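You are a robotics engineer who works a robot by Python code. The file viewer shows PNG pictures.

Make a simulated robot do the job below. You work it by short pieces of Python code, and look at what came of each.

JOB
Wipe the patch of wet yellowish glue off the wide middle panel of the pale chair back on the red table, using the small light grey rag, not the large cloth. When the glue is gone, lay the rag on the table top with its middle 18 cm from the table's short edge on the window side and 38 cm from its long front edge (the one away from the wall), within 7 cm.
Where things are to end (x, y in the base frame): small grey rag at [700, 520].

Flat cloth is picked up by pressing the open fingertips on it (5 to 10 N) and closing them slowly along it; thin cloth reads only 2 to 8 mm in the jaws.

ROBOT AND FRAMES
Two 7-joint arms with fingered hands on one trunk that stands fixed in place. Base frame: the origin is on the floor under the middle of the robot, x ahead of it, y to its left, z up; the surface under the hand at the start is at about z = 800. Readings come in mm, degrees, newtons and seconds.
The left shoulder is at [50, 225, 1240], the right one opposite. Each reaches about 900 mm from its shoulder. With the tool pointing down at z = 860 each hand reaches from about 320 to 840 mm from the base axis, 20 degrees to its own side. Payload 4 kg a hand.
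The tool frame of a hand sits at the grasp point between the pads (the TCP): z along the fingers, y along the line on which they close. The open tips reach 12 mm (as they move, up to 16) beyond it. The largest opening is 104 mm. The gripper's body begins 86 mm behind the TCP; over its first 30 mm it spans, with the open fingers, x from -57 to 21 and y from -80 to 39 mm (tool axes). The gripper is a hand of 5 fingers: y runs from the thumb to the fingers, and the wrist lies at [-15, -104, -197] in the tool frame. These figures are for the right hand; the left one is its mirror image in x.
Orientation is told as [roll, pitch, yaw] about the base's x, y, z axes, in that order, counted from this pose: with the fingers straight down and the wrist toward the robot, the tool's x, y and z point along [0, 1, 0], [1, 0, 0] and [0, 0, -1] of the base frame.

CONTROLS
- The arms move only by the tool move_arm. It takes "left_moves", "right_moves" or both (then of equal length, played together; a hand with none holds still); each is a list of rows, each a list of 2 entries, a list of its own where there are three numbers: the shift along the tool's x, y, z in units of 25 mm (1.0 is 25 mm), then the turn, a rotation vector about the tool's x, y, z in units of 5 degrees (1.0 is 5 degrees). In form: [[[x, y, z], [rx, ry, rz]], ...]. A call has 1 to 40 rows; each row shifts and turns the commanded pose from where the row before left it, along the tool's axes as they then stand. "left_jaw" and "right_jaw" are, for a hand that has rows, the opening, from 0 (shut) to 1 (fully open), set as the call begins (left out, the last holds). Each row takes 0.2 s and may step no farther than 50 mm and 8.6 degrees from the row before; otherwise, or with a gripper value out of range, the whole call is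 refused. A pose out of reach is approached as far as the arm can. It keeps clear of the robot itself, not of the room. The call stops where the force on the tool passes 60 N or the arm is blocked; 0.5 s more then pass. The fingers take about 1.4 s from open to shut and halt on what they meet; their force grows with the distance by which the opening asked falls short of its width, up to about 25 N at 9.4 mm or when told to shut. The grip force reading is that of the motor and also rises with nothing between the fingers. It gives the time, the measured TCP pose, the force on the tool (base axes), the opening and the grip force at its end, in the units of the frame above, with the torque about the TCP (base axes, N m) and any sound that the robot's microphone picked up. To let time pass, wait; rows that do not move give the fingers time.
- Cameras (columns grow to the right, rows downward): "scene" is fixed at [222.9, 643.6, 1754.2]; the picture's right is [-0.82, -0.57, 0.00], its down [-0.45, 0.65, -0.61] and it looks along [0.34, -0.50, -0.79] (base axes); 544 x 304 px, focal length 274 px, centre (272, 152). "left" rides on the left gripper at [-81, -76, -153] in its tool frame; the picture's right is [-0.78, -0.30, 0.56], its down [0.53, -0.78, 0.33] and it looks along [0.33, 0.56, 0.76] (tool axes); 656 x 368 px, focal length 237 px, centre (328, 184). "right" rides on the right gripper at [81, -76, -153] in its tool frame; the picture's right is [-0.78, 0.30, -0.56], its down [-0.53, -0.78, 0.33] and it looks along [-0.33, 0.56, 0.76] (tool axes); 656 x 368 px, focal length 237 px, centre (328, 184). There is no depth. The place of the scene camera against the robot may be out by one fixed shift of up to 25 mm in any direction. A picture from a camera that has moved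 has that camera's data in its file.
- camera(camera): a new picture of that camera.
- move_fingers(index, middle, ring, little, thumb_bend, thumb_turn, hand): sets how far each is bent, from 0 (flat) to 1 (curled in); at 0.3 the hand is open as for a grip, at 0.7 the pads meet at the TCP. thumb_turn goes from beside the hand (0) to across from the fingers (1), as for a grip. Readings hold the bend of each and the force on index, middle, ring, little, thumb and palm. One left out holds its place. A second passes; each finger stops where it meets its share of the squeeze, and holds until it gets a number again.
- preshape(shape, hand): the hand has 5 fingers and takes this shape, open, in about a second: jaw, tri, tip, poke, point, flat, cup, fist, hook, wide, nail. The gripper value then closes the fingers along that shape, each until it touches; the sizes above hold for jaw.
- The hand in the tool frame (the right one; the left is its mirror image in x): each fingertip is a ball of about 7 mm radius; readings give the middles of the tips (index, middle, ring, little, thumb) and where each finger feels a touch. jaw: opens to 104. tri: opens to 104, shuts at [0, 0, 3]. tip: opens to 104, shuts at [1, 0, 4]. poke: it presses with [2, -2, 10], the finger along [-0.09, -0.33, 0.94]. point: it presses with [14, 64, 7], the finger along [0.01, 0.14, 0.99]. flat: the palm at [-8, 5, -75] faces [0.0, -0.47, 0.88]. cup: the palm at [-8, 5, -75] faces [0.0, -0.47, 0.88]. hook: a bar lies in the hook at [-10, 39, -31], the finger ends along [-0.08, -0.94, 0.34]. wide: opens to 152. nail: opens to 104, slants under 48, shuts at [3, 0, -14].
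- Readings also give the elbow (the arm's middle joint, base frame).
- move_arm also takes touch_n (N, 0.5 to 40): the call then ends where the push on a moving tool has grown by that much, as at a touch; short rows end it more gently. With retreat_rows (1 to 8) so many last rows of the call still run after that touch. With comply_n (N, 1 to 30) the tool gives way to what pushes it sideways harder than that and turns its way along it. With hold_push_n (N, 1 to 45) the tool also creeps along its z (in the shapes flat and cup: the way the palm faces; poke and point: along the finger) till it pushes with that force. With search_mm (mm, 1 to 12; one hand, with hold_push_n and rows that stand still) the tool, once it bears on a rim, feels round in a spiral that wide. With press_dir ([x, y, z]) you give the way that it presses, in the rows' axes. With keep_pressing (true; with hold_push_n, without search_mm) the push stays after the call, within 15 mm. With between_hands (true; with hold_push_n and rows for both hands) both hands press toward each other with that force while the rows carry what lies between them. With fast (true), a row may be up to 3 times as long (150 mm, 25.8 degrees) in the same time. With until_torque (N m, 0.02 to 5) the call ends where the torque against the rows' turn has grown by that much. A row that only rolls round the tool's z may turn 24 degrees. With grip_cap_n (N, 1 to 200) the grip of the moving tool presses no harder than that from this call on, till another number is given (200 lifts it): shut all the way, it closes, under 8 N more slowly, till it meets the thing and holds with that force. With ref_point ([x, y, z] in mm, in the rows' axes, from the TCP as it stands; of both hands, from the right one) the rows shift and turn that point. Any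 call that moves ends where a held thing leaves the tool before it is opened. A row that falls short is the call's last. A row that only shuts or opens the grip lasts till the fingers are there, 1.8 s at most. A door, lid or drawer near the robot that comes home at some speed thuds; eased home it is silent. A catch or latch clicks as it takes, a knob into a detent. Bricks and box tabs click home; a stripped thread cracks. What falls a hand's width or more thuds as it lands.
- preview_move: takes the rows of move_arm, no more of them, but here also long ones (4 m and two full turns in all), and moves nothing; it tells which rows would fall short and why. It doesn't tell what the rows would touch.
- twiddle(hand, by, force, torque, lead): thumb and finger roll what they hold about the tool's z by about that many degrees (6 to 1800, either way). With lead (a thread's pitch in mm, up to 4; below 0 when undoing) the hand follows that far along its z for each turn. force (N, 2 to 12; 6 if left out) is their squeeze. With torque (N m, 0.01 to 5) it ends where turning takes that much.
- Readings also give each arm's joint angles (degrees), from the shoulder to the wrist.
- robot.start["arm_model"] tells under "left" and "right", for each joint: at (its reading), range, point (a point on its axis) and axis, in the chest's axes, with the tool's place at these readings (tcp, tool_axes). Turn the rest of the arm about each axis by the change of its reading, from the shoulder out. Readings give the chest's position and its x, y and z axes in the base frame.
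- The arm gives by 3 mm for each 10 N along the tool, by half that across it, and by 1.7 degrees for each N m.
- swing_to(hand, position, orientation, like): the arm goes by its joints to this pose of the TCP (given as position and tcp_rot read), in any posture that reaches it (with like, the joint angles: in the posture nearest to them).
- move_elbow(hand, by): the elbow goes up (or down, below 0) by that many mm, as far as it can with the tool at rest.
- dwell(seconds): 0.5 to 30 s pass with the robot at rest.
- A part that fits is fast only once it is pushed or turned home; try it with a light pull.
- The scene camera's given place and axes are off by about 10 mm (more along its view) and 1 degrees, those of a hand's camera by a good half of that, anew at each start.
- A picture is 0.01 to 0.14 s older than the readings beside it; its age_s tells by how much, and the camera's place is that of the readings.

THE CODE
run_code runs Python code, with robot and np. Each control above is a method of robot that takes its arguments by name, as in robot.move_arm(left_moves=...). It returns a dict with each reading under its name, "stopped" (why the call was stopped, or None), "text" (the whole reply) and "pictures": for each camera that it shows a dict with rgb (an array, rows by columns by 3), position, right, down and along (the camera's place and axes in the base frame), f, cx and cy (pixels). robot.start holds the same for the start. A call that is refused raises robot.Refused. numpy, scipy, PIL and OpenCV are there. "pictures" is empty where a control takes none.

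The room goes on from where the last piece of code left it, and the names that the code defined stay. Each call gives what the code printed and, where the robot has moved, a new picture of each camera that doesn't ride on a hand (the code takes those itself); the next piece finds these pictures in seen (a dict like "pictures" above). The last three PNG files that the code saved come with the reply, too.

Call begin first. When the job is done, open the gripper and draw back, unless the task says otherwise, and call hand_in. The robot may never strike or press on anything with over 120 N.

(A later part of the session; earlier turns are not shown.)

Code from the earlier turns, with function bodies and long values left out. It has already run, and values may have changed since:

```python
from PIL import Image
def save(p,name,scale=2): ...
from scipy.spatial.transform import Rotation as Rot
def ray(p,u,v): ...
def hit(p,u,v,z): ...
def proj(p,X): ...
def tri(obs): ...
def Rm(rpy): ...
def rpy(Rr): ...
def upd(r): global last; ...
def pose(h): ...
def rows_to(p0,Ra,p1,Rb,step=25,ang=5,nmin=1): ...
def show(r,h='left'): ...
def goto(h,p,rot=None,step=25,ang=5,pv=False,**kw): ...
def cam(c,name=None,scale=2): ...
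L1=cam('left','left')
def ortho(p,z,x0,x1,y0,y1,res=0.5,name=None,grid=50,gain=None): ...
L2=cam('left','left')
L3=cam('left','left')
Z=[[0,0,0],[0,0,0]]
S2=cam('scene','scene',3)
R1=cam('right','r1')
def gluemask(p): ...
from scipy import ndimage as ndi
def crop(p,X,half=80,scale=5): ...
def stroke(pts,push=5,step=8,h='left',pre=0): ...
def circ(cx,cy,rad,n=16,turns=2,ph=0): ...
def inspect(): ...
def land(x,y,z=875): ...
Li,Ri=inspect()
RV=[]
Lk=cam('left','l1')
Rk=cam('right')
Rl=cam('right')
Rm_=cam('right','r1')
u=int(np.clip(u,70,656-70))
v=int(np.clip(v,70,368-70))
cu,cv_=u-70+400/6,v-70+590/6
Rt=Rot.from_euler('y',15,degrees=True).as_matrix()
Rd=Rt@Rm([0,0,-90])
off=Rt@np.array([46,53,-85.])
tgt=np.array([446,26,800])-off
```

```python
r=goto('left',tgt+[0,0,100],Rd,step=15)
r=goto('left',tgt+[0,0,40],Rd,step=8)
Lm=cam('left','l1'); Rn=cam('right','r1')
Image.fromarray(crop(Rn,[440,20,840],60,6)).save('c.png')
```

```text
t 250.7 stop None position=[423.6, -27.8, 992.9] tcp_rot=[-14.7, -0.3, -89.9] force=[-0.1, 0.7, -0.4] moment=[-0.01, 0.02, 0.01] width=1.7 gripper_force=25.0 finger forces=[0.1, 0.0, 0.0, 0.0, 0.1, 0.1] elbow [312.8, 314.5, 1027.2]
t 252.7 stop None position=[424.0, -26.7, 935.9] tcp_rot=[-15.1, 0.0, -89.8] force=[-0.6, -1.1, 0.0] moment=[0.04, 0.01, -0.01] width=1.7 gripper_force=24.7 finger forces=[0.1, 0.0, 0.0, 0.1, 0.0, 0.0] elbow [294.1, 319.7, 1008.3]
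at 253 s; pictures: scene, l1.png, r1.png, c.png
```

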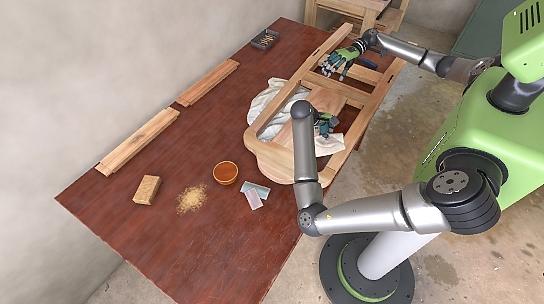

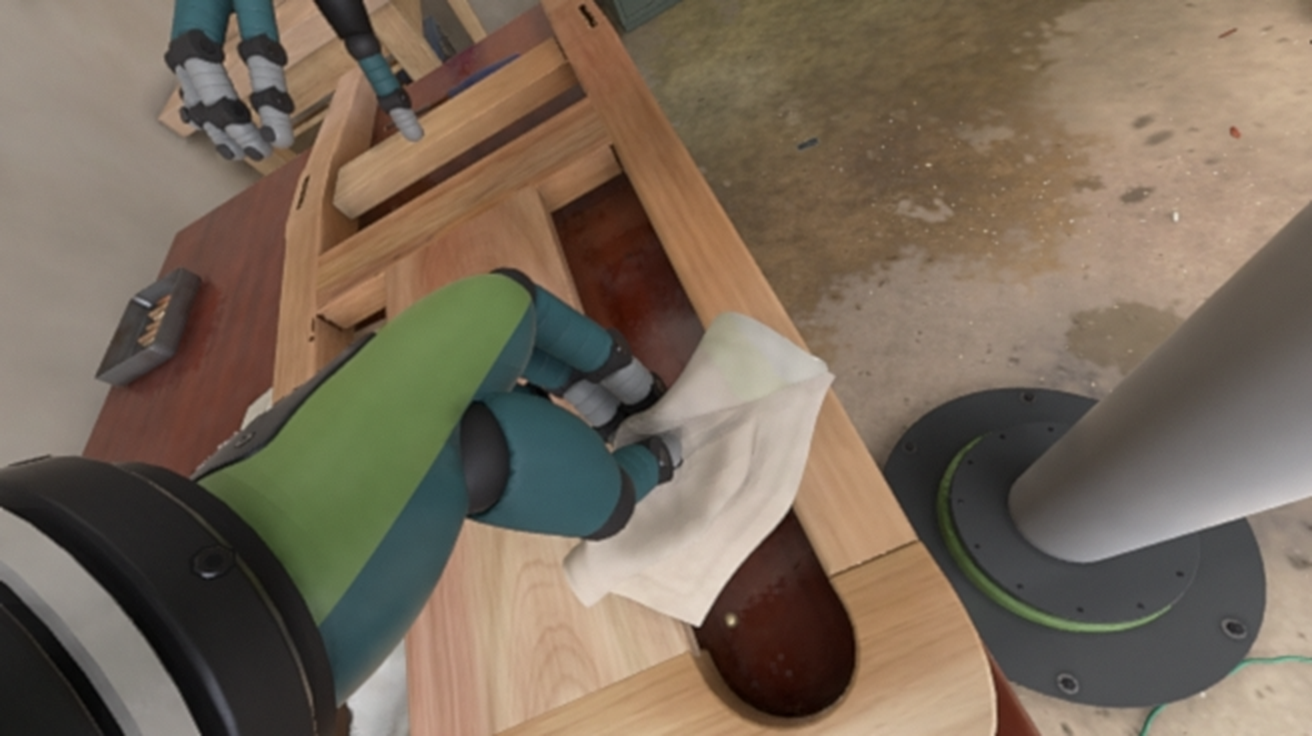

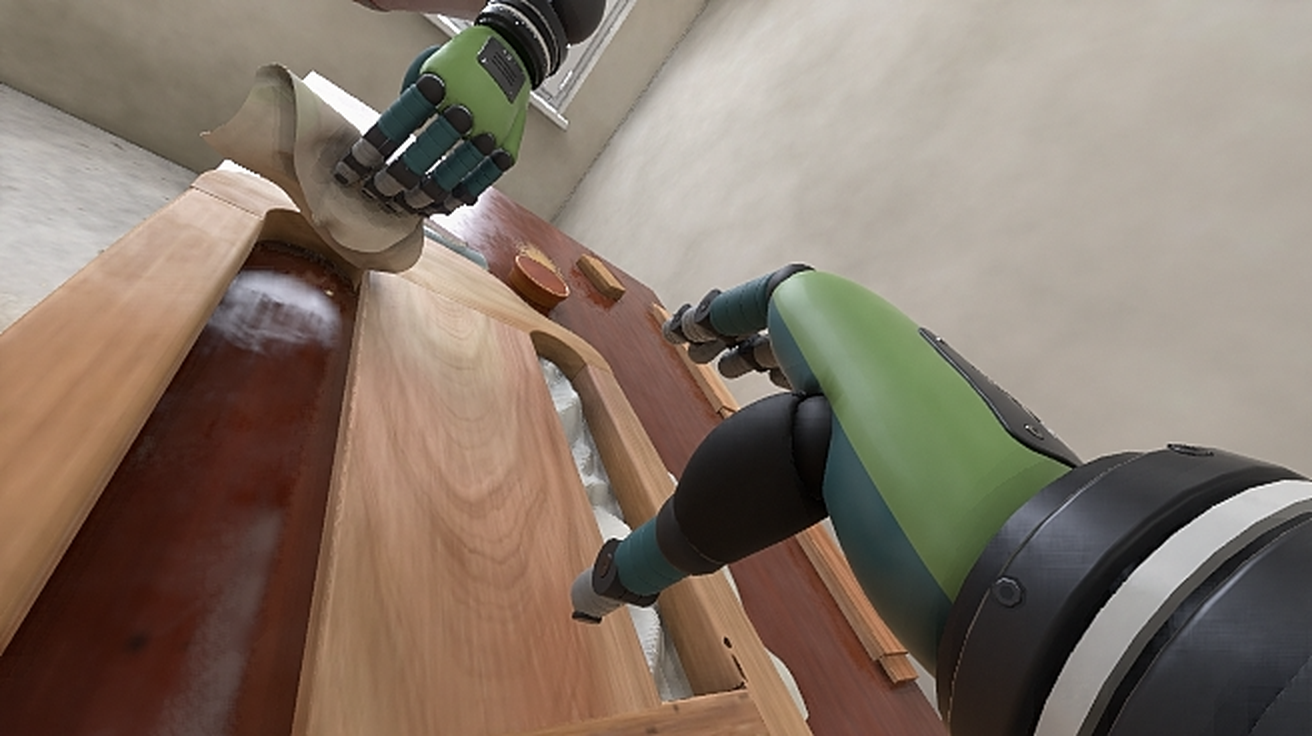

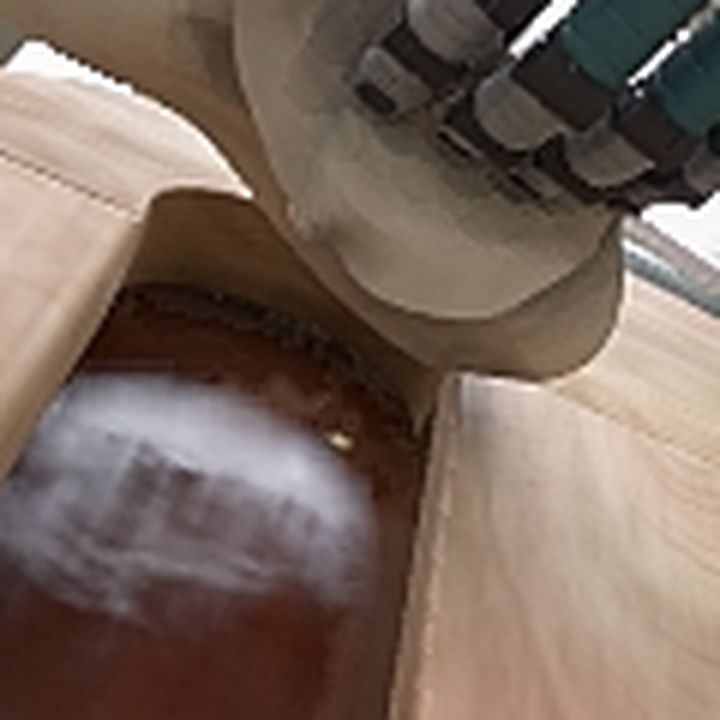

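```python
r=goto('left',[400,-24,936],Rd,step=8)
r=goto('left',[400,-24,884],Rd,step=5,touch_n=4)
Lm=cam('left','l1'); Rn=cam('right')
Image.fromarray(crop(Rn,[440,20,840],60,6)).save('c.png')
print(hit(Lm,700/2,622/2,801))
```

```text
t 254.3 stop None position=[399.8, -23.8, 936.0] tcp_rot=[-15.0, 0.0, -89.8] force=[-0.6, -0.7, -0.4] moment=[-0.04, 0.0, 0.04] width=1.7 gripper_force=24.9 finger forces=[0.0, 0.0, 0.0, 0.0, 0.1, 0.0] elbow [284.4, 327.7, 1000.2]
t 257.0 stop None position=[398.4, -23.8, 883.2] tcp_rot=[-15.1, 0.0, -89.8] force=[0.0, 0.2, 0.7] moment=[-0.01, 0.01, 0.0] width=1.7 gripper_force=25.1 finger forces=[0.1, 0.1, 0.0, 0.0, 0.0, 0.0] elbow [268.8, 328.9, 986.4]
[421.89313321  28.48769893 801.        ]
at 257 s; pictures: scene, l1.png, c.png
```

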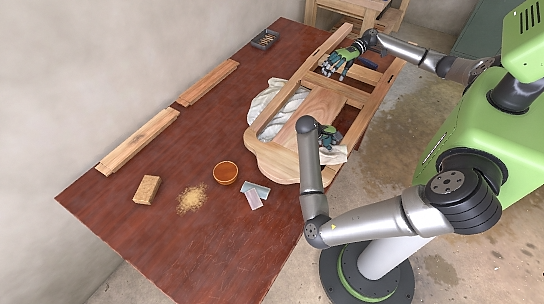

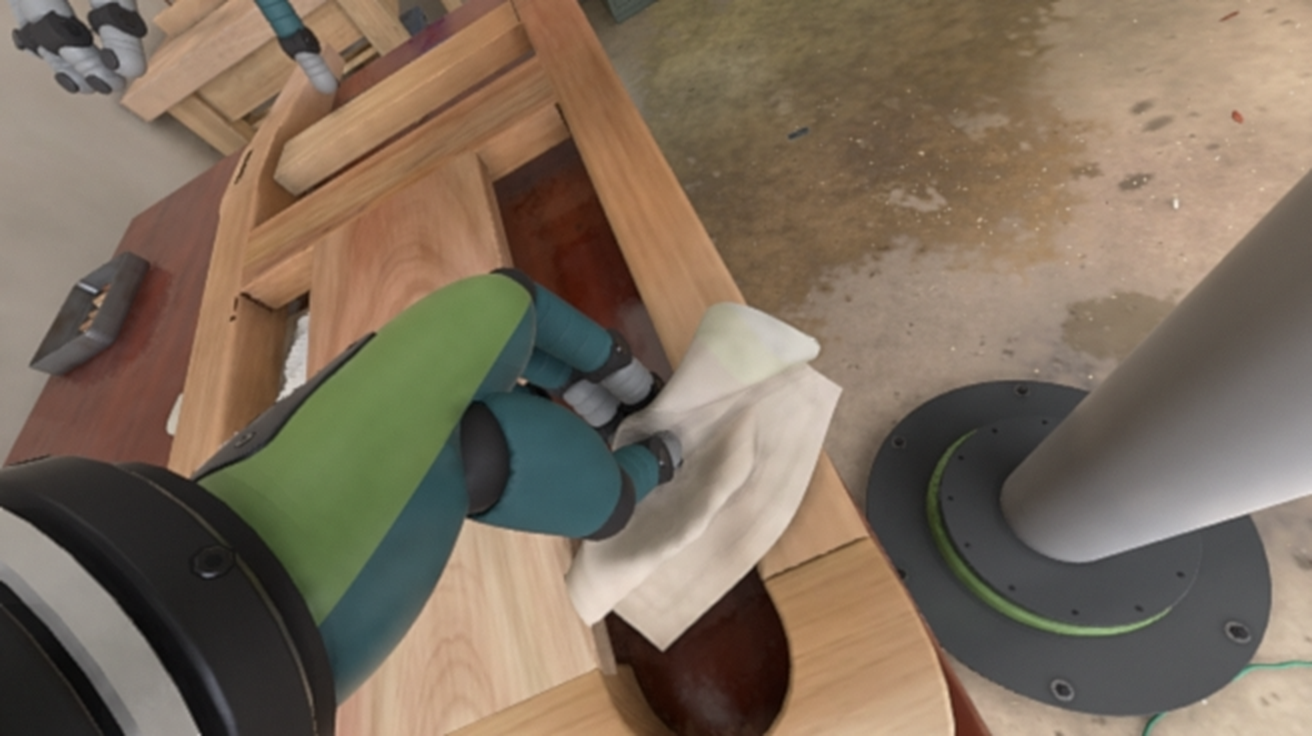

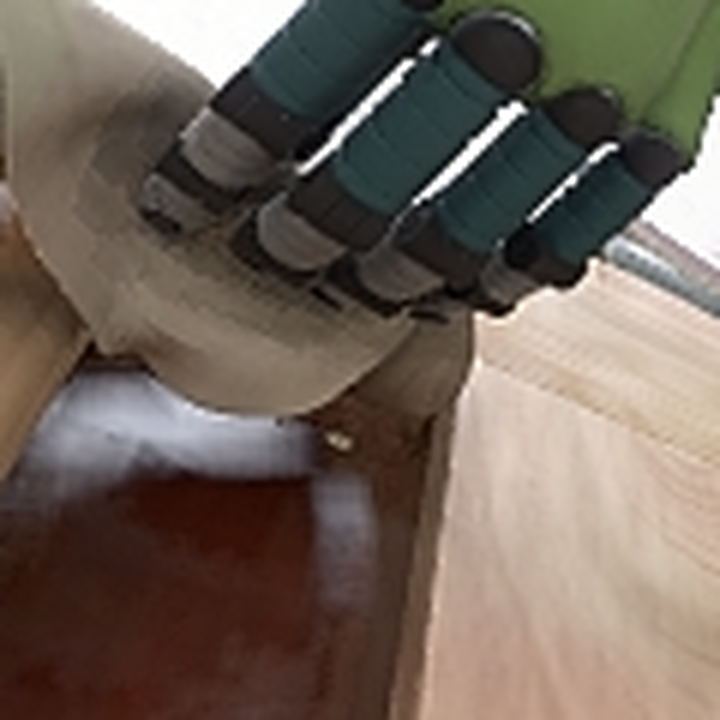

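```python
r=goto('left',[406,-26,868],Rd,step=3,touch_n=3)
r=upd(robot.dwell(seconds=2))
Lm=cam('left','l1'); Rn=cam('right'); c1=crop(Rn,[440,20,840],60,5)
r=goto('left',[410,-42,866],Rd,step=2,touch_n=3)
r=upd(robot.dwell(seconds=2))
Lm=cam('left','l2'); Rn=cam('right'); c2=crop(Rn,[440,20,840],60,5)
Image.fromarray(np.hstack([c1,c2])).save('c.png')
```

```text
t 259.0 stop None position=[407.0, -25.9, 867.9] tcp_rot=[-14.9, 0.0, -90.4] force=[0.0, 0.4, -0.9] moment=[0.02, -0.02, 0.0] width=1.7 gripper_force=24.7 finger forces=[0.0, 0.0, 0.1, 0.1, 0.0, 0.0] elbow [267.1, 326.8, 983.6]
t 263.3 stop None position=[410.1, -43.9, 865.3] tcp_rot=[-15.0, 0.0, -89.7] force=[-0.6, 0.5, 0.1] moment=[0.01, 0.03, 0.02] width=1.7 gripper_force=25.0 finger forces=[0.0, 0.1, 0.0, 0.1, 0.0, 0.0] elbow [271.2, 311.4, 982.1]
at 265 s; pictures: scene, l1.png, l2.png, c.png
```

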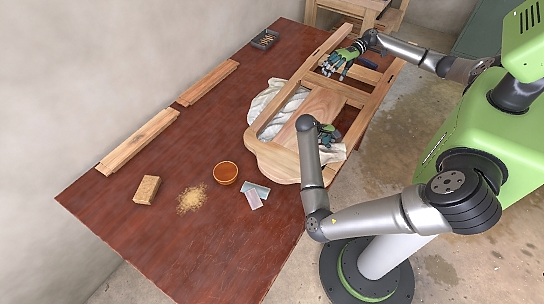

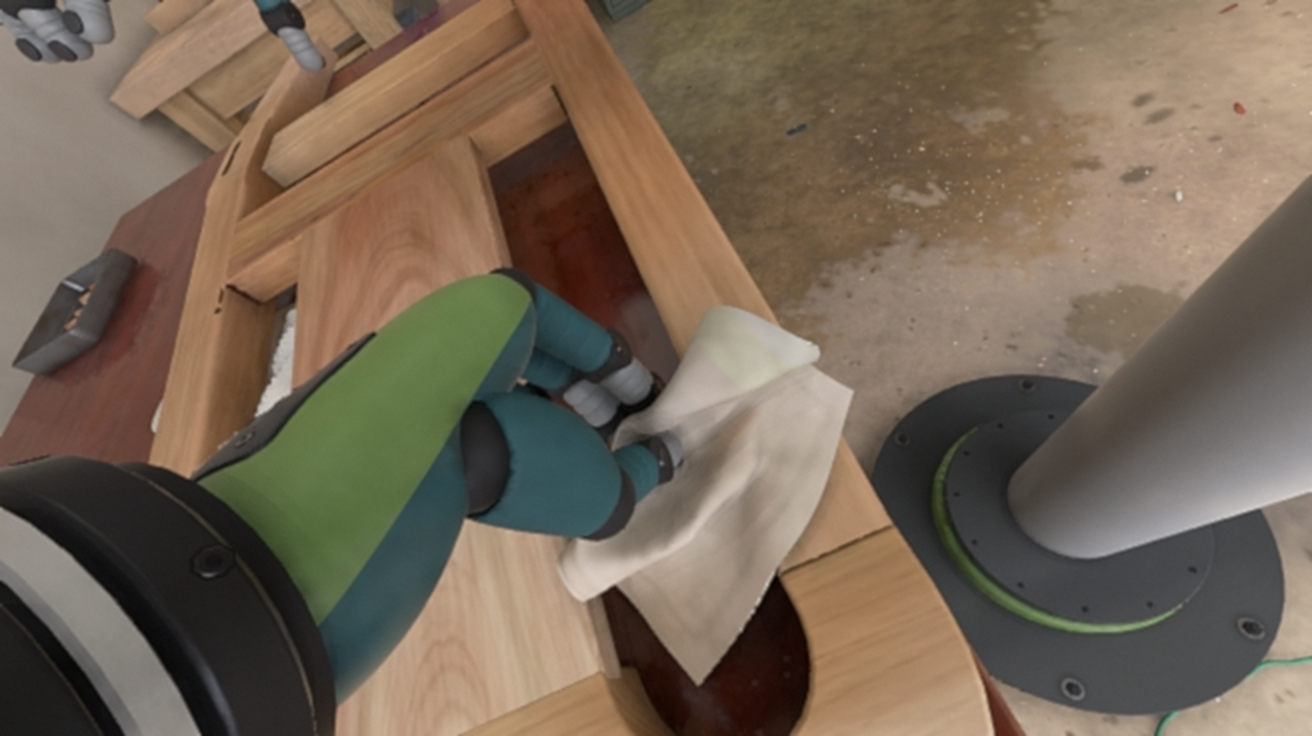

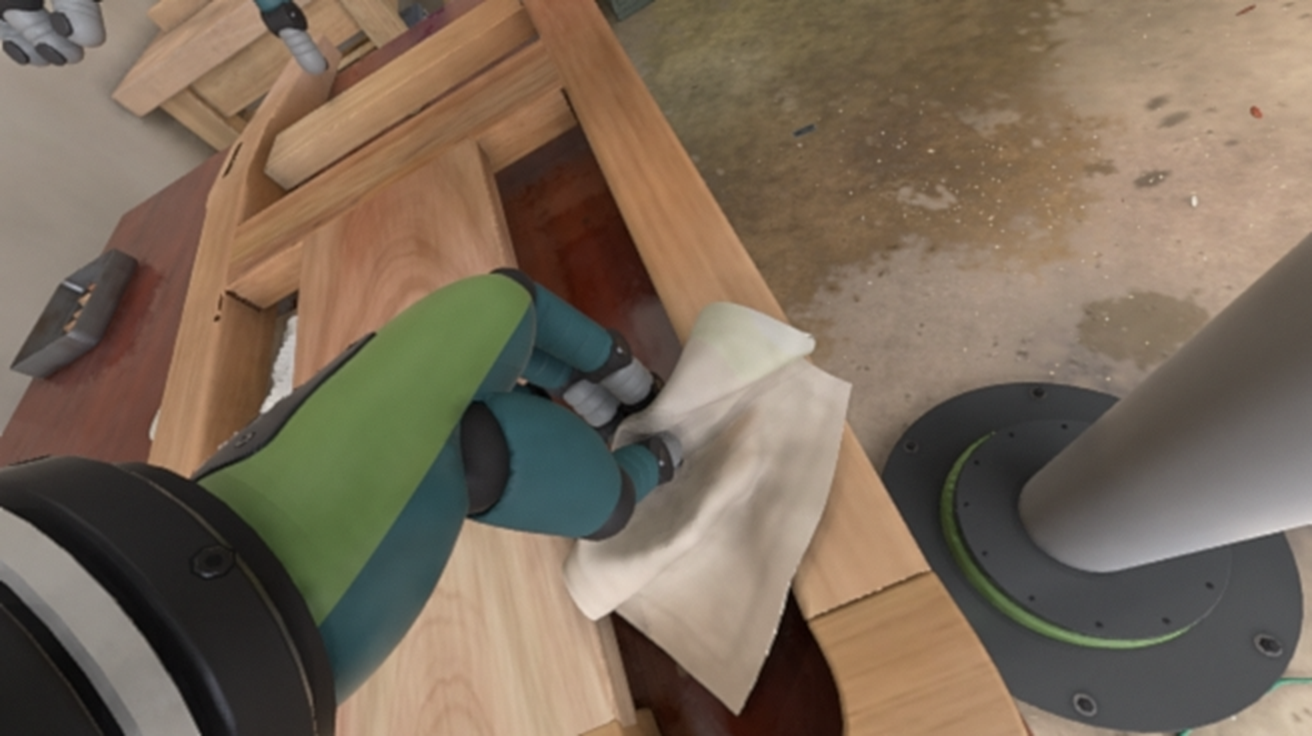

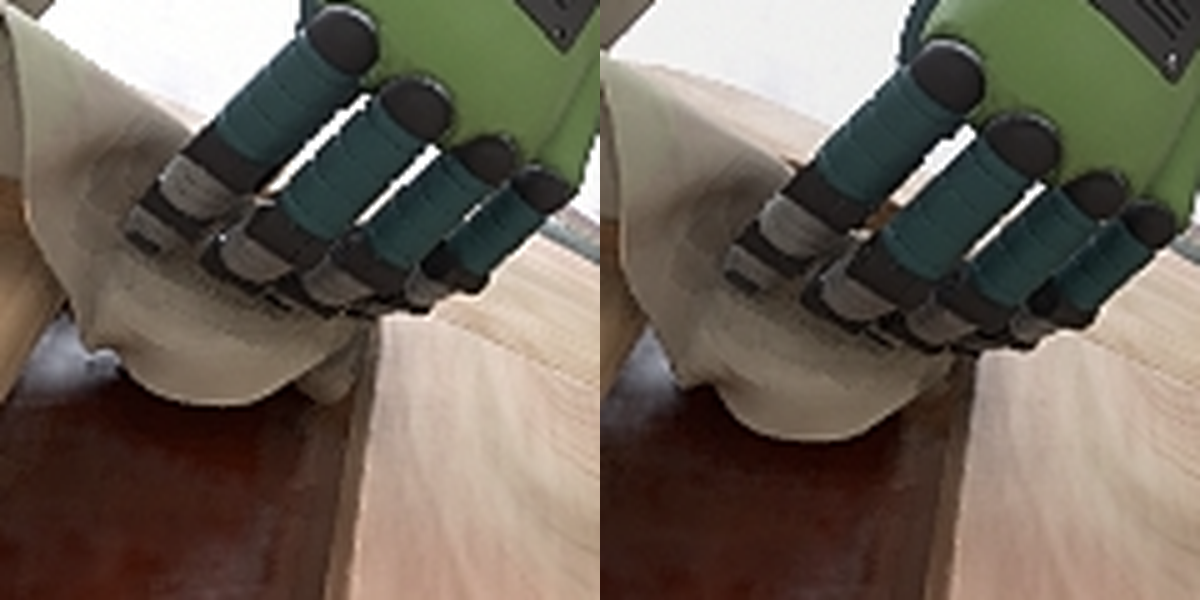

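```python
r=goto('left',[410,-40,990],Rd,step=8)
r=goto('left',[530,0,1010],[0,0,-90],step=12)
Lm=cam('left','l1'); Rn=cam('right','r1')
```

```text
t 268.9 stop None position=[409.9, -39.4, 991.2] tcp_rot=[-14.9, -0.1, -90.2] force=[-0.2, -0.9, -1.2] moment=[0.01, -0.01, 0.0] width=1.7 gripper_force=24.9 finger forces=[0.0, 0.0, 0.0, 0.0, 0.0, 0.0] elbow [313.3, 309.8, 1021.4]
t 271.6 stop None position=[530.0, 0.1, 1009.3] tcp_rot=[0.0, 0.0, -90.1] force=[-0.2, -0.3, -0.7] moment=[-0.02, -0.03, 0.03] width=1.7 gripper_force=24.9 finger forces=[0.0, 0.0, 0.0, 0.0, 0.0, 0.1] elbow [335.9, 317.3, 1063.6]
at 272 s; pictures: scene, l1.png, r1.png
```

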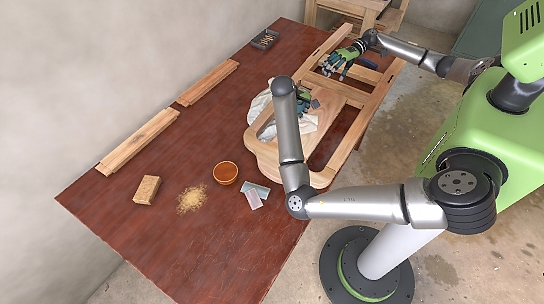

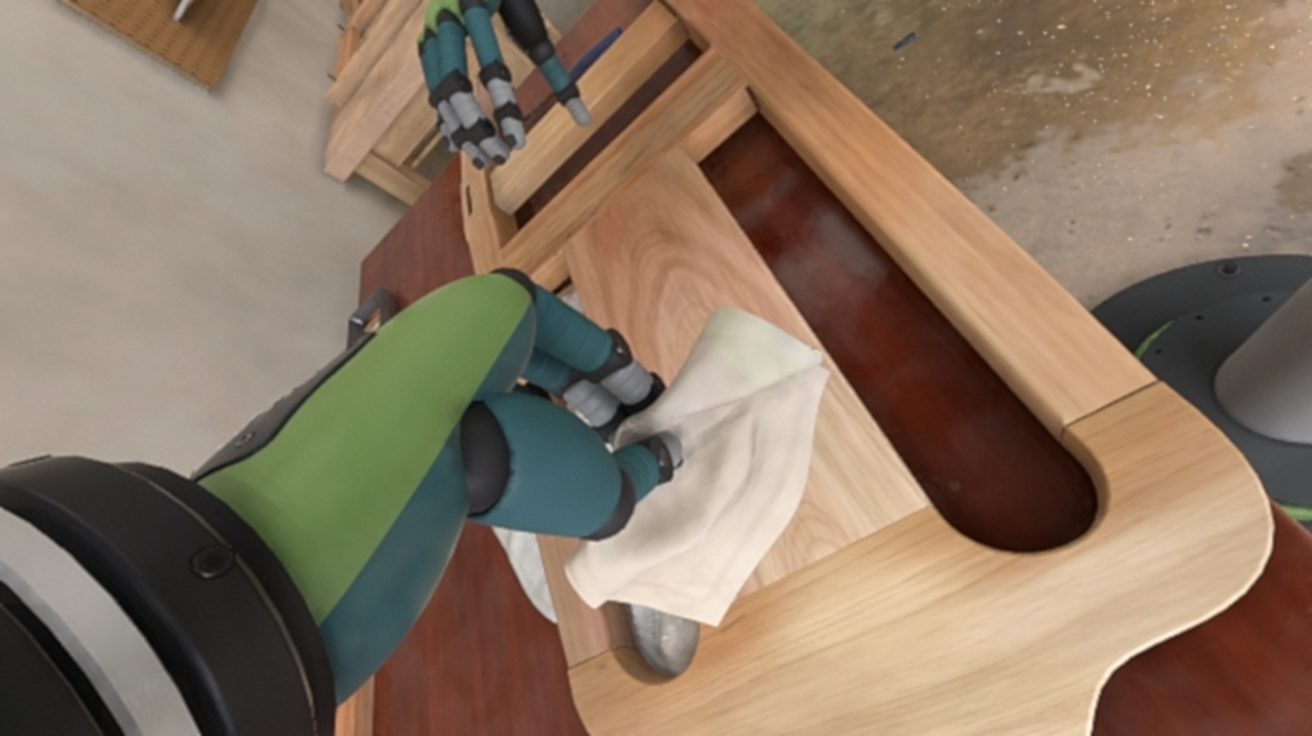

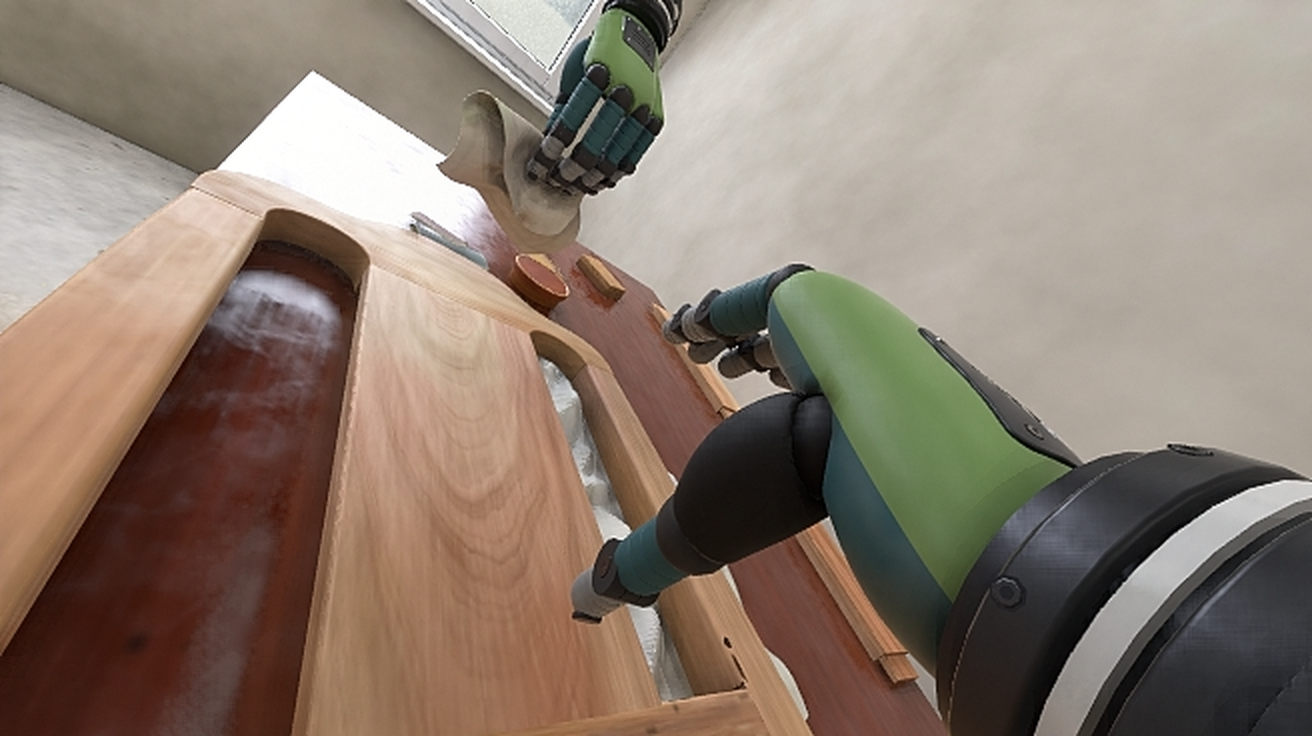

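```python
a=ortho(L1,800,300,1000,250,760,res=1.0); b=ortho(S2,800,300,1000,250,760,res=1.0); c=ortho(L2,800,300,1000,250,760,res=1.0)
Image.fromarray(np.hstack([a,b,c])).save('o.png')
print('short edge',hit(L1,505/2,208/2,800).round(),hit(L1,600/2,660/2,800).round(),hit(L2,510/2,630/2,800).round())
print('front edge',hit(L1,1100/2,715/2,800).round(),hit(L3,1200/2,365/2,800).round(),hit(L3,800/2,92/2,800).round())
r=goto('left',[560,400,1010],[0,0,-40],step=15)
goto('left',[715,535,812],[0,0,10],pv=True)
```

```text
short edge [1166.  698.  800.] [451. 689. 800.] [504. 689. 800.]
front edge [329. 357. 800.] [321. 487. 800.] [326. 198. 800.]
t 278.2 stop None position=[561.2, 402.0, 1009.6] tcp_rot=[0.3, 0.0, -39.9] force=[0.0, 0.1, 0.3] moment=[0.0, -0.03, -0.02] width=1.7 gripper_force=25.3 finger forces=[0.0, 0.0, 0.0, 0.1, 0.1, 0.0] elbow [181.0, 518.3, 1096.6]
every row is in reach
left fingertips at the last pose, as now bent (base frame): [[725.0, 527.0, 807.0], [716.0, 544.0, 809.0], [711.0, 559.0, 811.0], [710.0, 576.0, 823.0], [713.0, 530.0, 811.0]]
at 278 s; pictures: scene, o.png
```

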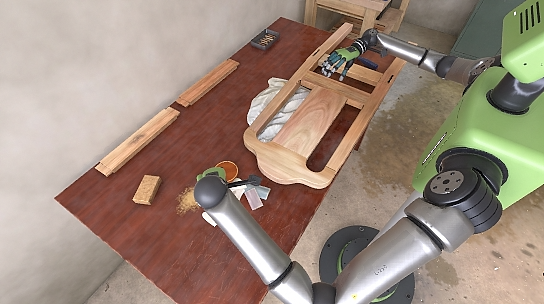

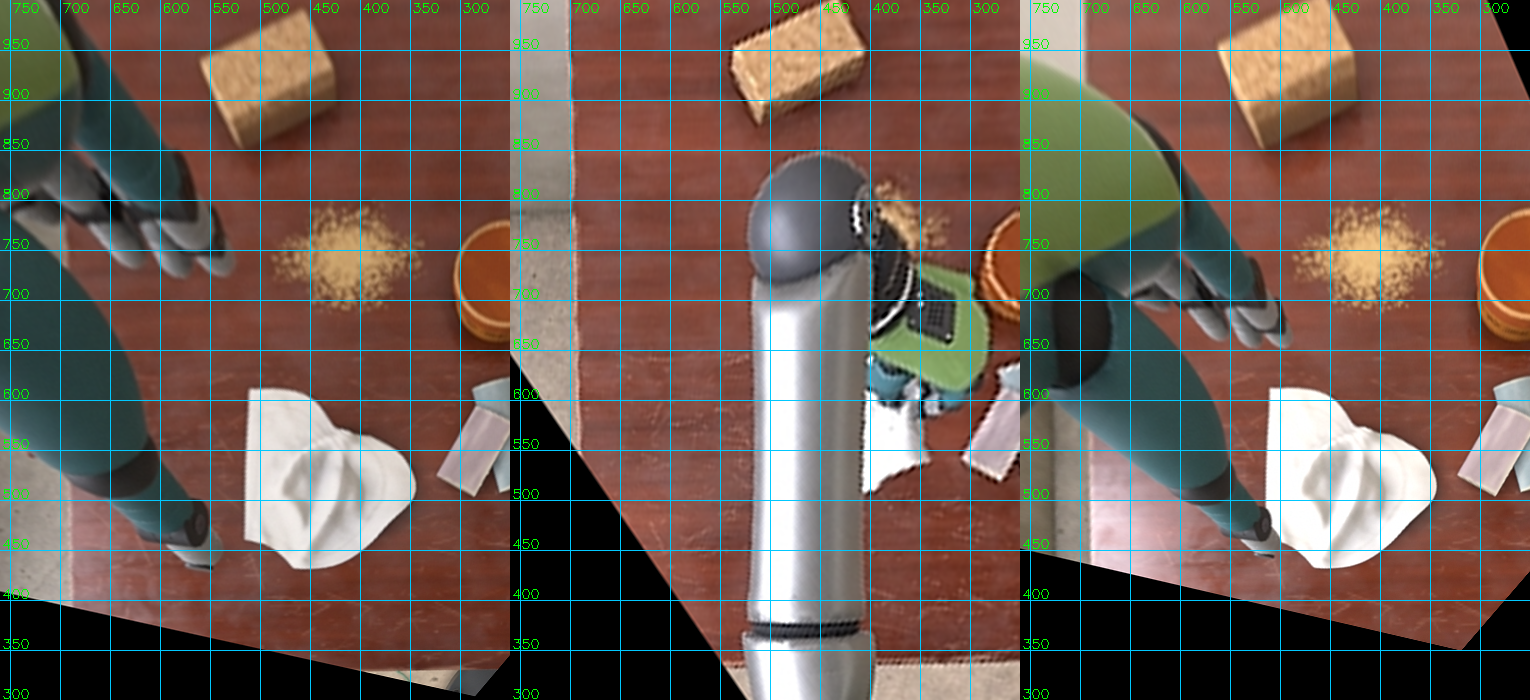

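```python
for yw in [-25,-15,0]:
    print(yw); goto('left',[703,538,812],[0,0,yw],pv=True)
r=goto('left',[690,538,960],[0,0,-15],step=15)
Ln=cam('left','l1')
```

```text
-25
left hand would fall short: row 11, 12 (row 11: the arm is stretched; short by 16.0 mm and 1.0 degrees; no clear posture reaches the last pose from here)
left fingertips at the last pose, as now bent (base frame): [[708.0, 525.0, 807.0], [710.0, 544.0, 809.0], [715.0, 559.0, 811.0], [724.0, 573.0, 823.0], [700.0, 534.0, 811.0]]
-15
left hand would fall short: row 12 (row 12: the arm is stretched; short by 22.0 mm and 2.0 degrees; no clear posture reaches the last pose from here)
left fingertips at the last pose, as now bent (base frame): [[710.0, 526.0, 807.0], [708.0, 545.0, 809.0], [711.0, 561.0, 811.0], [717.0, 576.0, 823.0], [700.0, 534.0, 811.0]]
0
every row is in reach
left fingertips at the last pose, as now bent (base frame): [[712.0, 528.0, 807.0], [706.0, 546.0, 809.0], [704.0, 562.0, 811.0], [706.0, 578.0, 823.0], [701.0, 533.0, 811.0]]
t 282.0 stop None position=[688.8, 535.8, 958.6] tcp_rot=[-0.3, 0.5, -15.2] force=[-0.6, -0.1, 0.2] moment=[0.02, -0.04, -0.03] width=1.8 gripper_force=24.8 finger forces=[0.1, 0.0, 0.1, 0.0, 0.0, 0.1] elbow [289.5, 456.9, 1125.7]
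at 282 s; pictures: scene, l1.png
```

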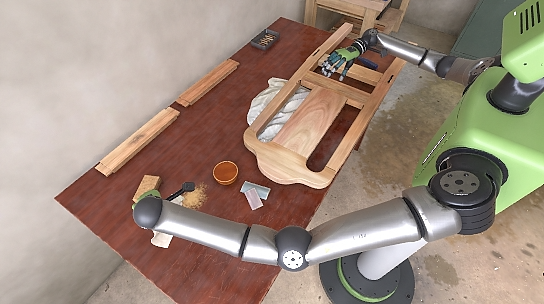

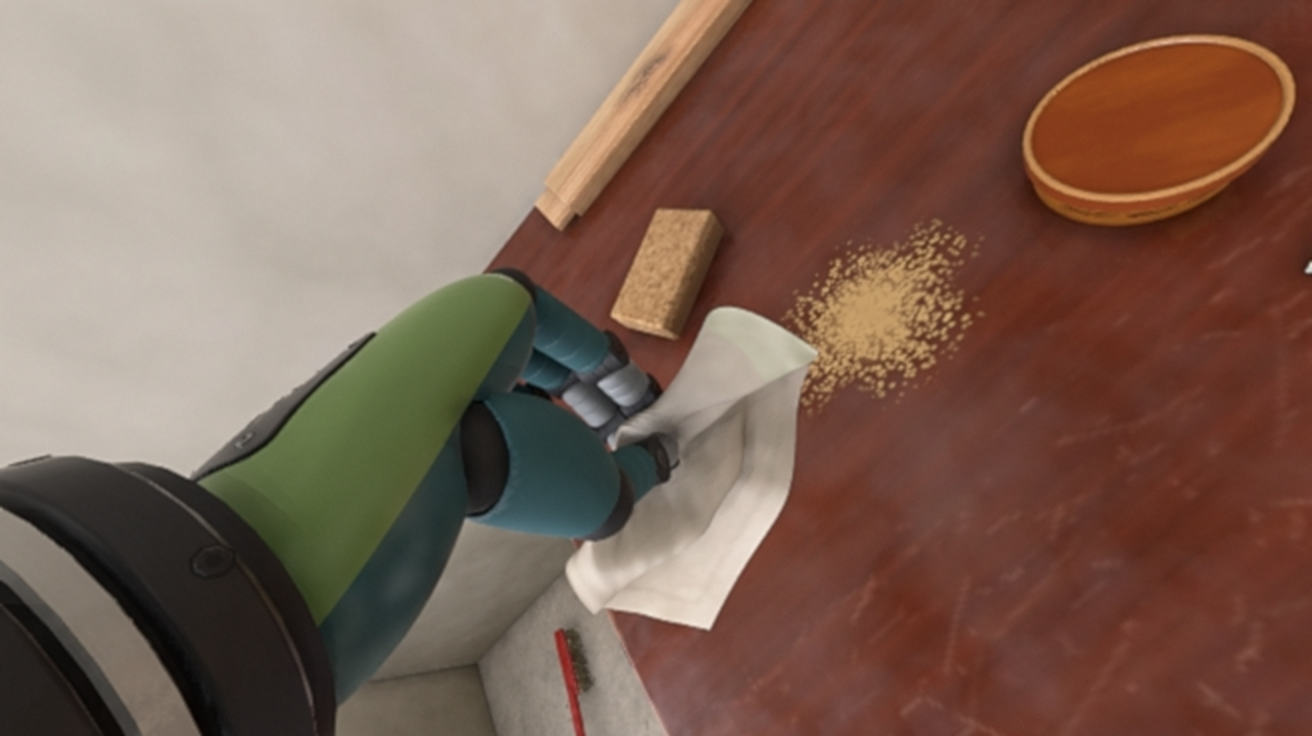

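```python
rot=[0,-12,-15]
goto('left',[700,540,812],rot,pv=True)
r=goto('left',[690,540,900],rot,step=10)
r=goto('left',[700,540,835],rot,step=6,touch_n=3)
Ln=cam('left','l1')
r=goto('left',[700,540,818],rot,step=2.5,touch_n=3)
Lo=cam('left','l2')
```

```text
left hand would fall short: row 6 (row 6: the arm is stretched; short by 3.0 mm and 0.0 degrees; no clear posture reaches the last pose from here; it does with the tool turned by [28.0, -7.0, 6.0] degrees about the base axes)
left fingertips at the last pose, as now bent (base frame): [[711.0, 532.0, 811.0], [708.0, 550.0, 811.0], [710.0, 566.0, 813.0], [713.0, 581.0, 825.0], [700.0, 540.0, 812.0]]
t 286.3 stop None position=[690.9, 540.0, 900.0] tcp_rot=[-0.1, -12.2, -15.1] force=[-1.4, 0.8, -0.8] moment=[-0.03, 0.05, -0.01] width=1.8 gripper_force=24.4 finger forces=[0.0, 0.1, 0.0, 0.0, 0.0, 0.0] elbow [252.1, 457.8, 1077.4]
t 289.5 stop None position=[698.5, 539.2, 835.1] tcp_rot=[0.1, -12.1, -14.7] force=[-0.4, -0.5, 0.3] moment=[-0.02, 0.01, 0.02] width=1.8 gripper_force=25.1 finger forces=[0.0, 0.0, 0.0, 0.0, 0.1, 0.0] elbow [283.0, 432.4, 1076.2]
t 291.2 stop None position=[701.2, 540.6, 818.7] tcp_rot=[-0.2, -12.1, -14.7] force=[0.6, -0.3, 0.8] moment=[0.01, 0.05, -0.03] width=1.8 gripper_force=25.3 finger forces=[0.1, 0.0, 0.0, 0.0, 0.0, 0.1] elbow [311.9, 412.7, 1108.4]
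at 291 s; pictures: scene, l1.png, l2.png
```

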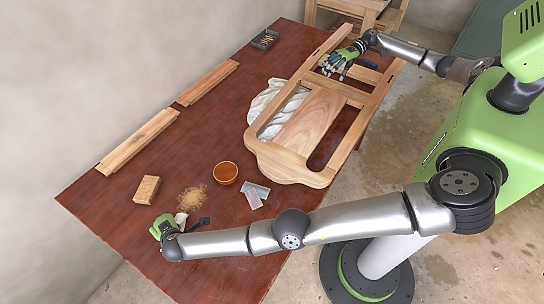

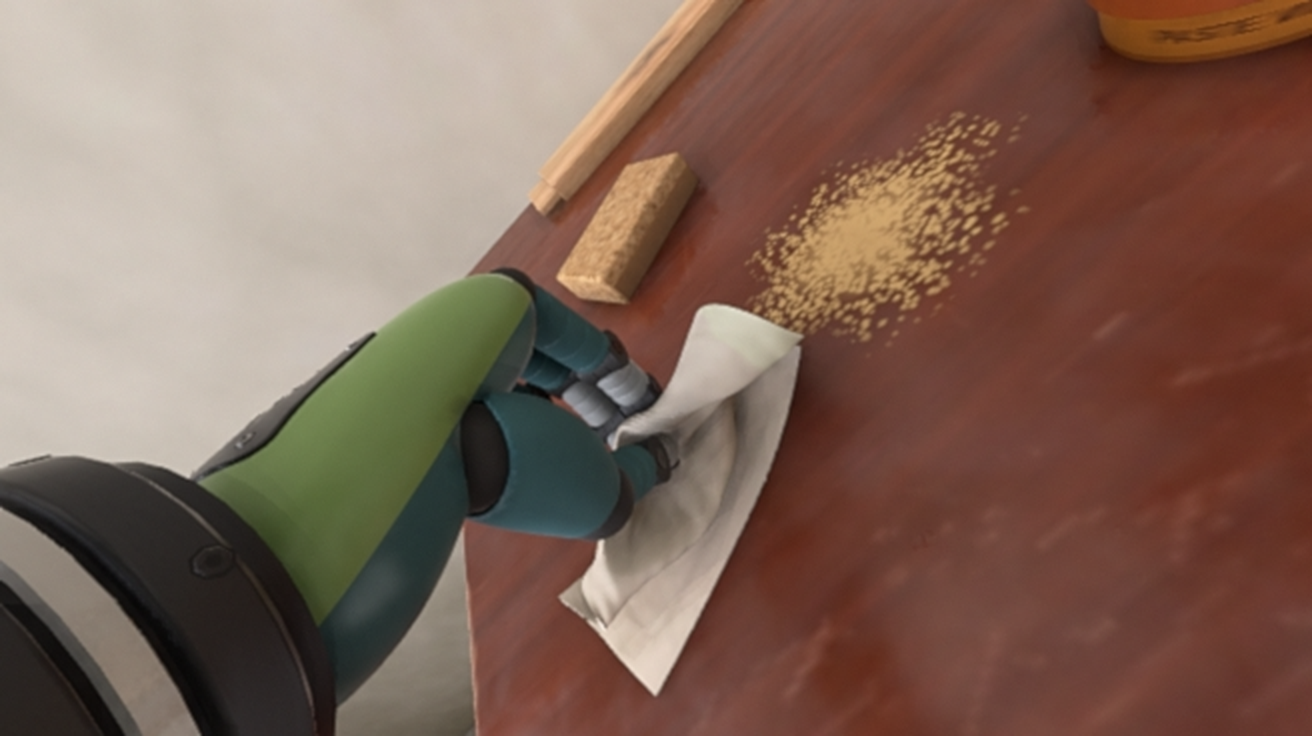

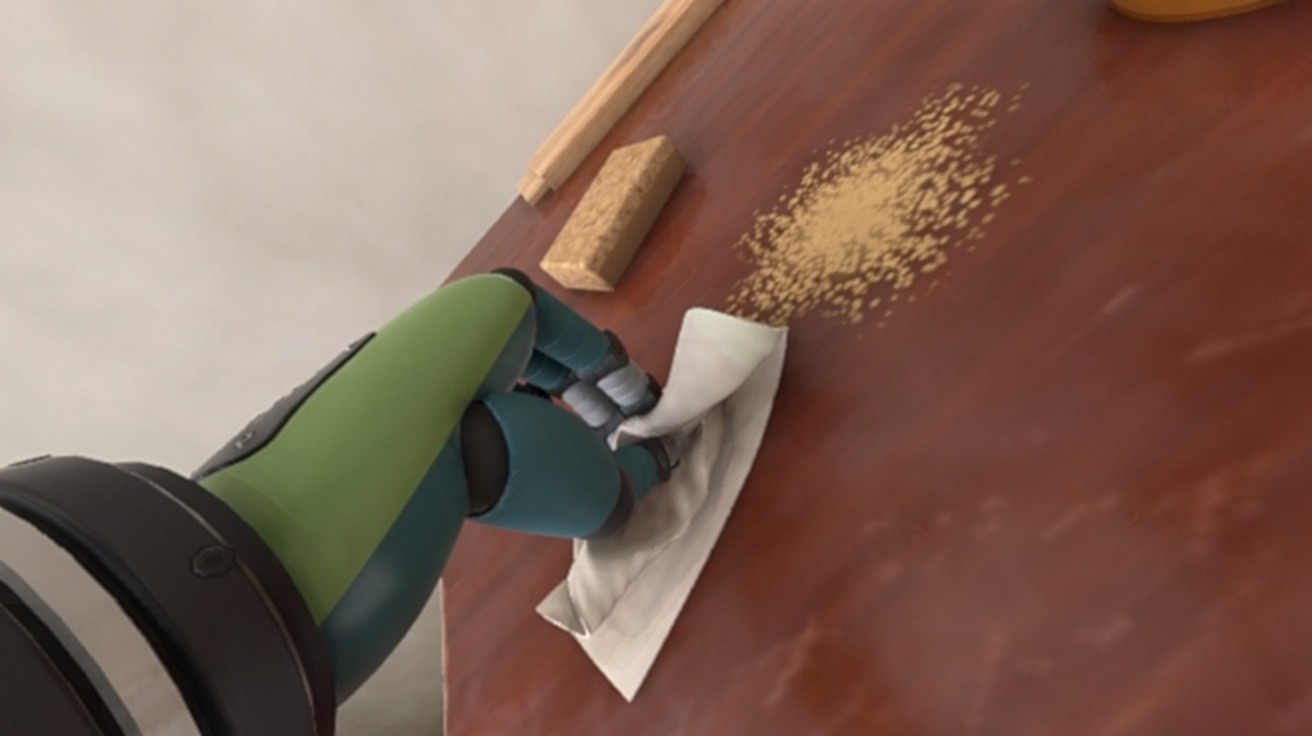

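```python
for u,v in [(630,700),(537,608),(787,335),(720,520)]: print(hit(Lo,u/2,v/2,803).round())
r=goto('left',[698,532,823],rot,step=3)
r=upd(robot.move_arm(left_moves=[Z]*5,left_jaw=0.25)); show(r)
r=upd(robot.move_arm(left_moves=[Z]*5,left_jaw=0.5)); show(r)
Ln=cam('left','l1')
r=goto('left',[695,532,865],rot,step=5)
r=goto('left',[670,532,930],rot,step=10,left_jaw=1.0)
Lo=cam('left','l2')
```

```text
[645. 597. 803.]
[700. 629. 803.]
[716. 470. 803.]
[673. 537. 803.]
t 292.5 stop None position=[697.4, 533.1, 824.4] tcp_rot=[0.2, -11.9, -15.2] force=[-0.8, -0.3, 0.4] moment=[0.01, -0.05, 0.01] width=1.8 gripper_force=24.7 finger forces=[0.0, 0.0, 0.1, 0.0, 0.0, 0.0] elbow [282.3, 423.9, 1076.0]
t 294.3 stop None position=[697.5, 532.8, 824.2] tcp_rot=[0.2, -11.9, -15.1] force=[0.3, -0.7, 0.5] moment=[-0.01, 0.01, -0.03] width=24.7 gripper_force=0.2 finger forces=[0.0, 0.1, 0.0, 0.0, 0.0, 0.1] elbow [282.3, 423.9, 1076.0]
t 296.1 stop None position=[697.5, 532.9, 824.2] tcp_rot=[0.2, -11.9, -15.1] force=[-0.2, 0.0, -0.9] moment=[0.02, -0.02, 0.02] width=51.9 gripper_force=0.2 finger forces=[0.0, 0.0, 0.0, 0.0, 0.0, 0.0] elbow [282.3, 423.9, 1076.0]
t 298.3 stop None position=[695.2, 531.2, 864.0] tcp_rot=[0.2, -11.9, -15.1] force=[0.2, 0.1, 0.7] moment=[-0.01, 0.0, 0.05] width=51.9 gripper_force=0.1 finger forces=[0.0, 0.0, 0.0, 0.0, 0.0, 0.1] elbow [263.7, 445.5, 1069.2]
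t 300.2 stop None position=[668.4, 532.9, 929.6] tcp_rot=[0.2, -11.9, -15.1] force=[-0.7, -0.2, 0.2] moment=[0.02, -0.01, -0.02] width=102.9 gripper_force=0.1 finger forces=[0.0, 0.0, 0.0, 0.0, 0.1, 0.1] elbow [223.0, 481.1, 1072.7]
at 300 s; pictures: scene, l1.png, l2.png
```

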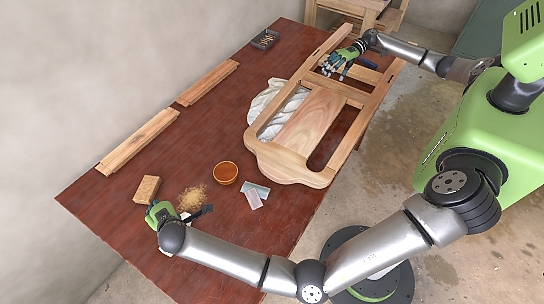

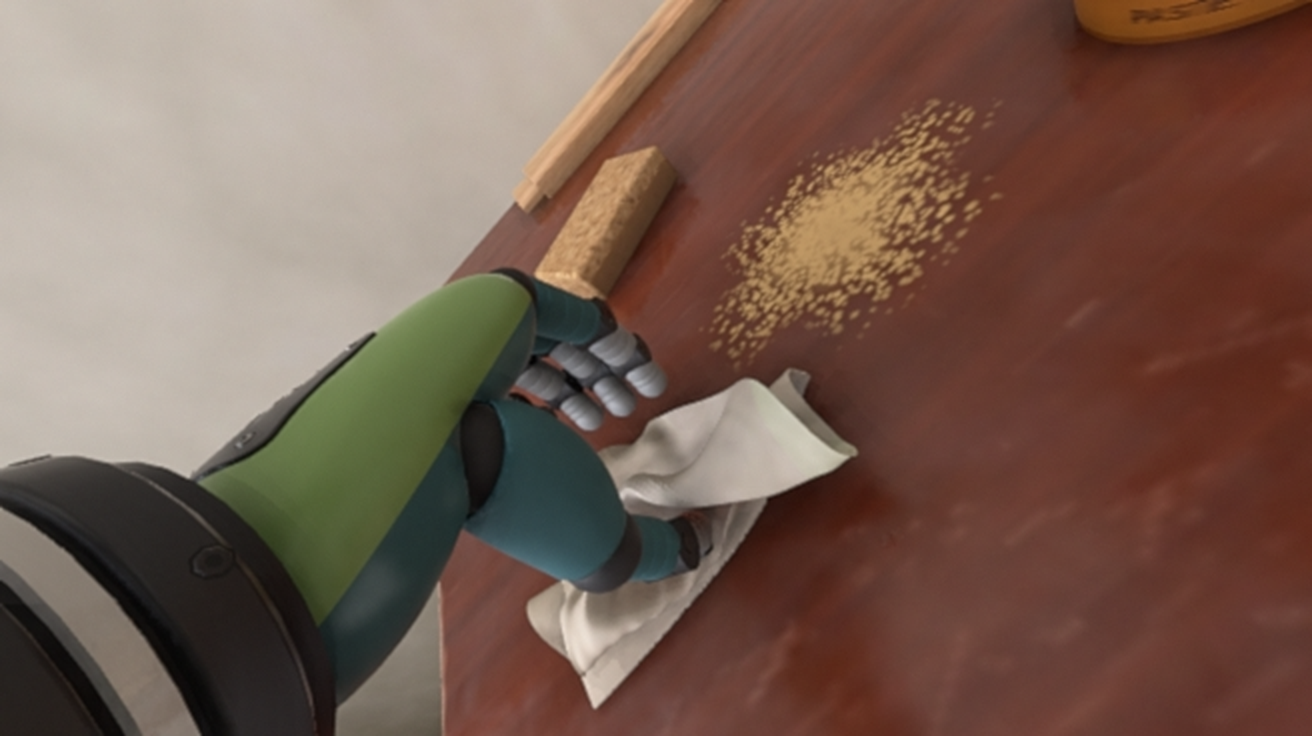

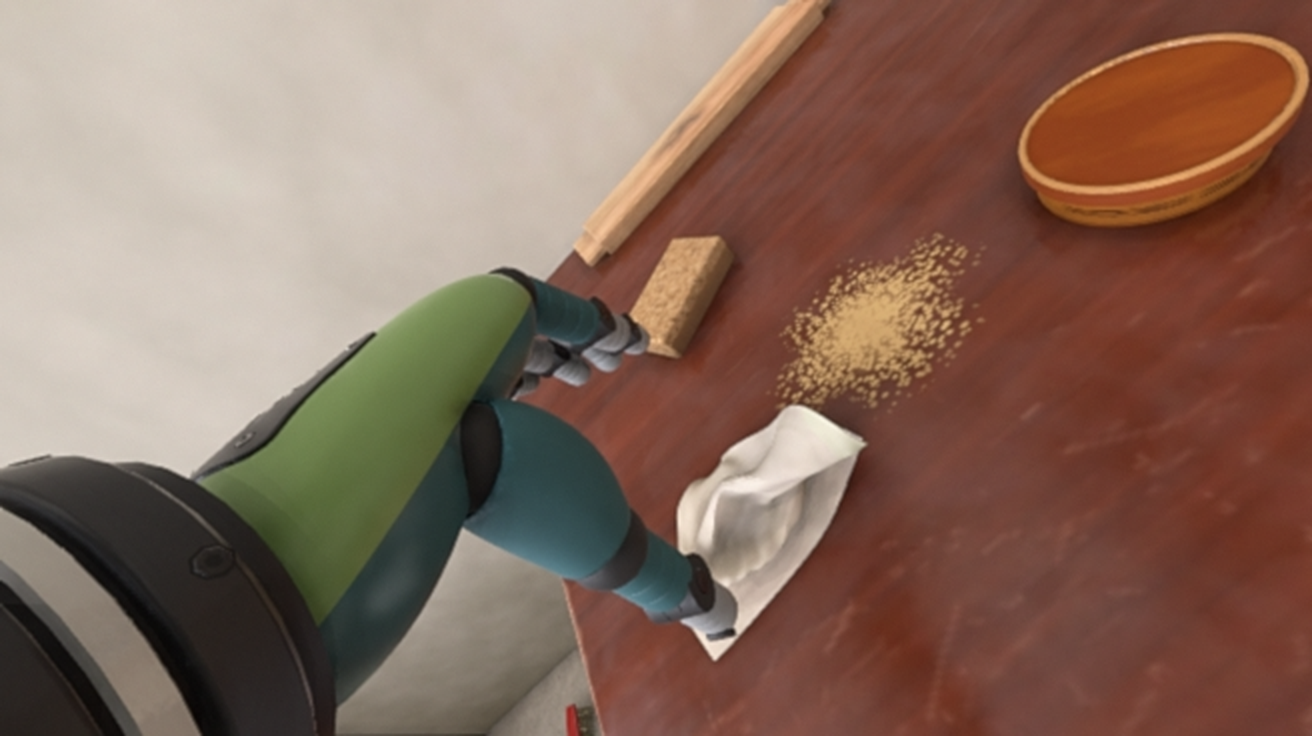

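```python
r=goto('left',[620,560,1030],[0,0,0],step=20)
Lp=cam('left')
im=ortho(Lp,810,560,820,400,660,res=0.5,grid=0)
m=(im.min(-1)>135)&((im.max(-1).astype(int)-im.min(-1))<45)
lab,n=ndi.label(ndi.binary_opening(m,iterations=3)); k=lab[int((820-690)/.5),int((660-540)/.5)]
v,u=np.nonzero(lab==k); print('rag centre',820-v.mean()*.5,660-u.mean()*.5,'extent',820-v.max()*.5,820-v.min()*.5,660-u.max()*.5,660-u.min()*.5)
a=ortho(Lp,810,560,820,400,660,res=0.5)
r=goto('left',[480,400,1080],[0,0,0],step=20)
r=goto('right',[540,-70,990],[0,0,25])
Rz=cam('right','r1')
r=goto('right',[560,-220,1080],[0,0,0])
Sz=cam('scene','scene',3)
Image.fromarray(np.hstack([a,ortho(Rz,843,400,660,-100,190,res=0.5,grid=0)])).save('o.png')
```

```text
t 301.9 stop None position=[620.7, 560.5, 1029.9] tcp_rot=[-0.4, 0.1, 0.1] force=[-0.5, -0.5, -0.3] moment=[0.04, -0.03, -0.02] width=102.9 gripper_force=0.1 finger forces=[0.0, 0.0, 0.0, 0.1, 0.0, 0.0] elbow [210.7, 511.2, 1122.0]
rag centre 689.6930754588376 528.6900684931506 extent 560.5 820.0 400.5 660.0
t 304.5 stop None position=[479.4, 400.8, 1079.6] tcp_rot=[-0.1, -0.2, -0.2] force=[1.2, 0.5, 0.5] moment=[-0.02, 0.01, 0.0] width=102.9 gripper_force=0.0 finger forces=[0.0, 0.0, 0.1, 0.0, 0.0, 0.1] elbow [100.2, 562.0, 1164.7]
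t 307.4 stop None position=[540.7, -70.7, 988.3] tcp_rot=[-0.2, 0.0, 24.9] force=[0.4, -0.8, 0.0] moment=[0.01, 0.0, -0.04] width=103.6 gripper_force=0.1 finger forces=[0.0, 0.1, 0.0, 0.0, 0.0, 0.0] elbow [300.8, -395.5, 1062.7]
t 309.5 stop None position=[559.7, -219.7, 1079.7] tcp_rot=[0.1, 0.5, 0.2] force=[-0.2, -0.4, -0.4] moment=[0.04, -0.01, 0.0] width=103.6 gripper_force=0.1 finger forces=[0.1, 0.0, 0.0, 0.0, 0.0, 0.0] elbow [275.2, -460.6, 1113.6]
at 309 s; pictures: scene, r1.png, scene.png, o.png
```

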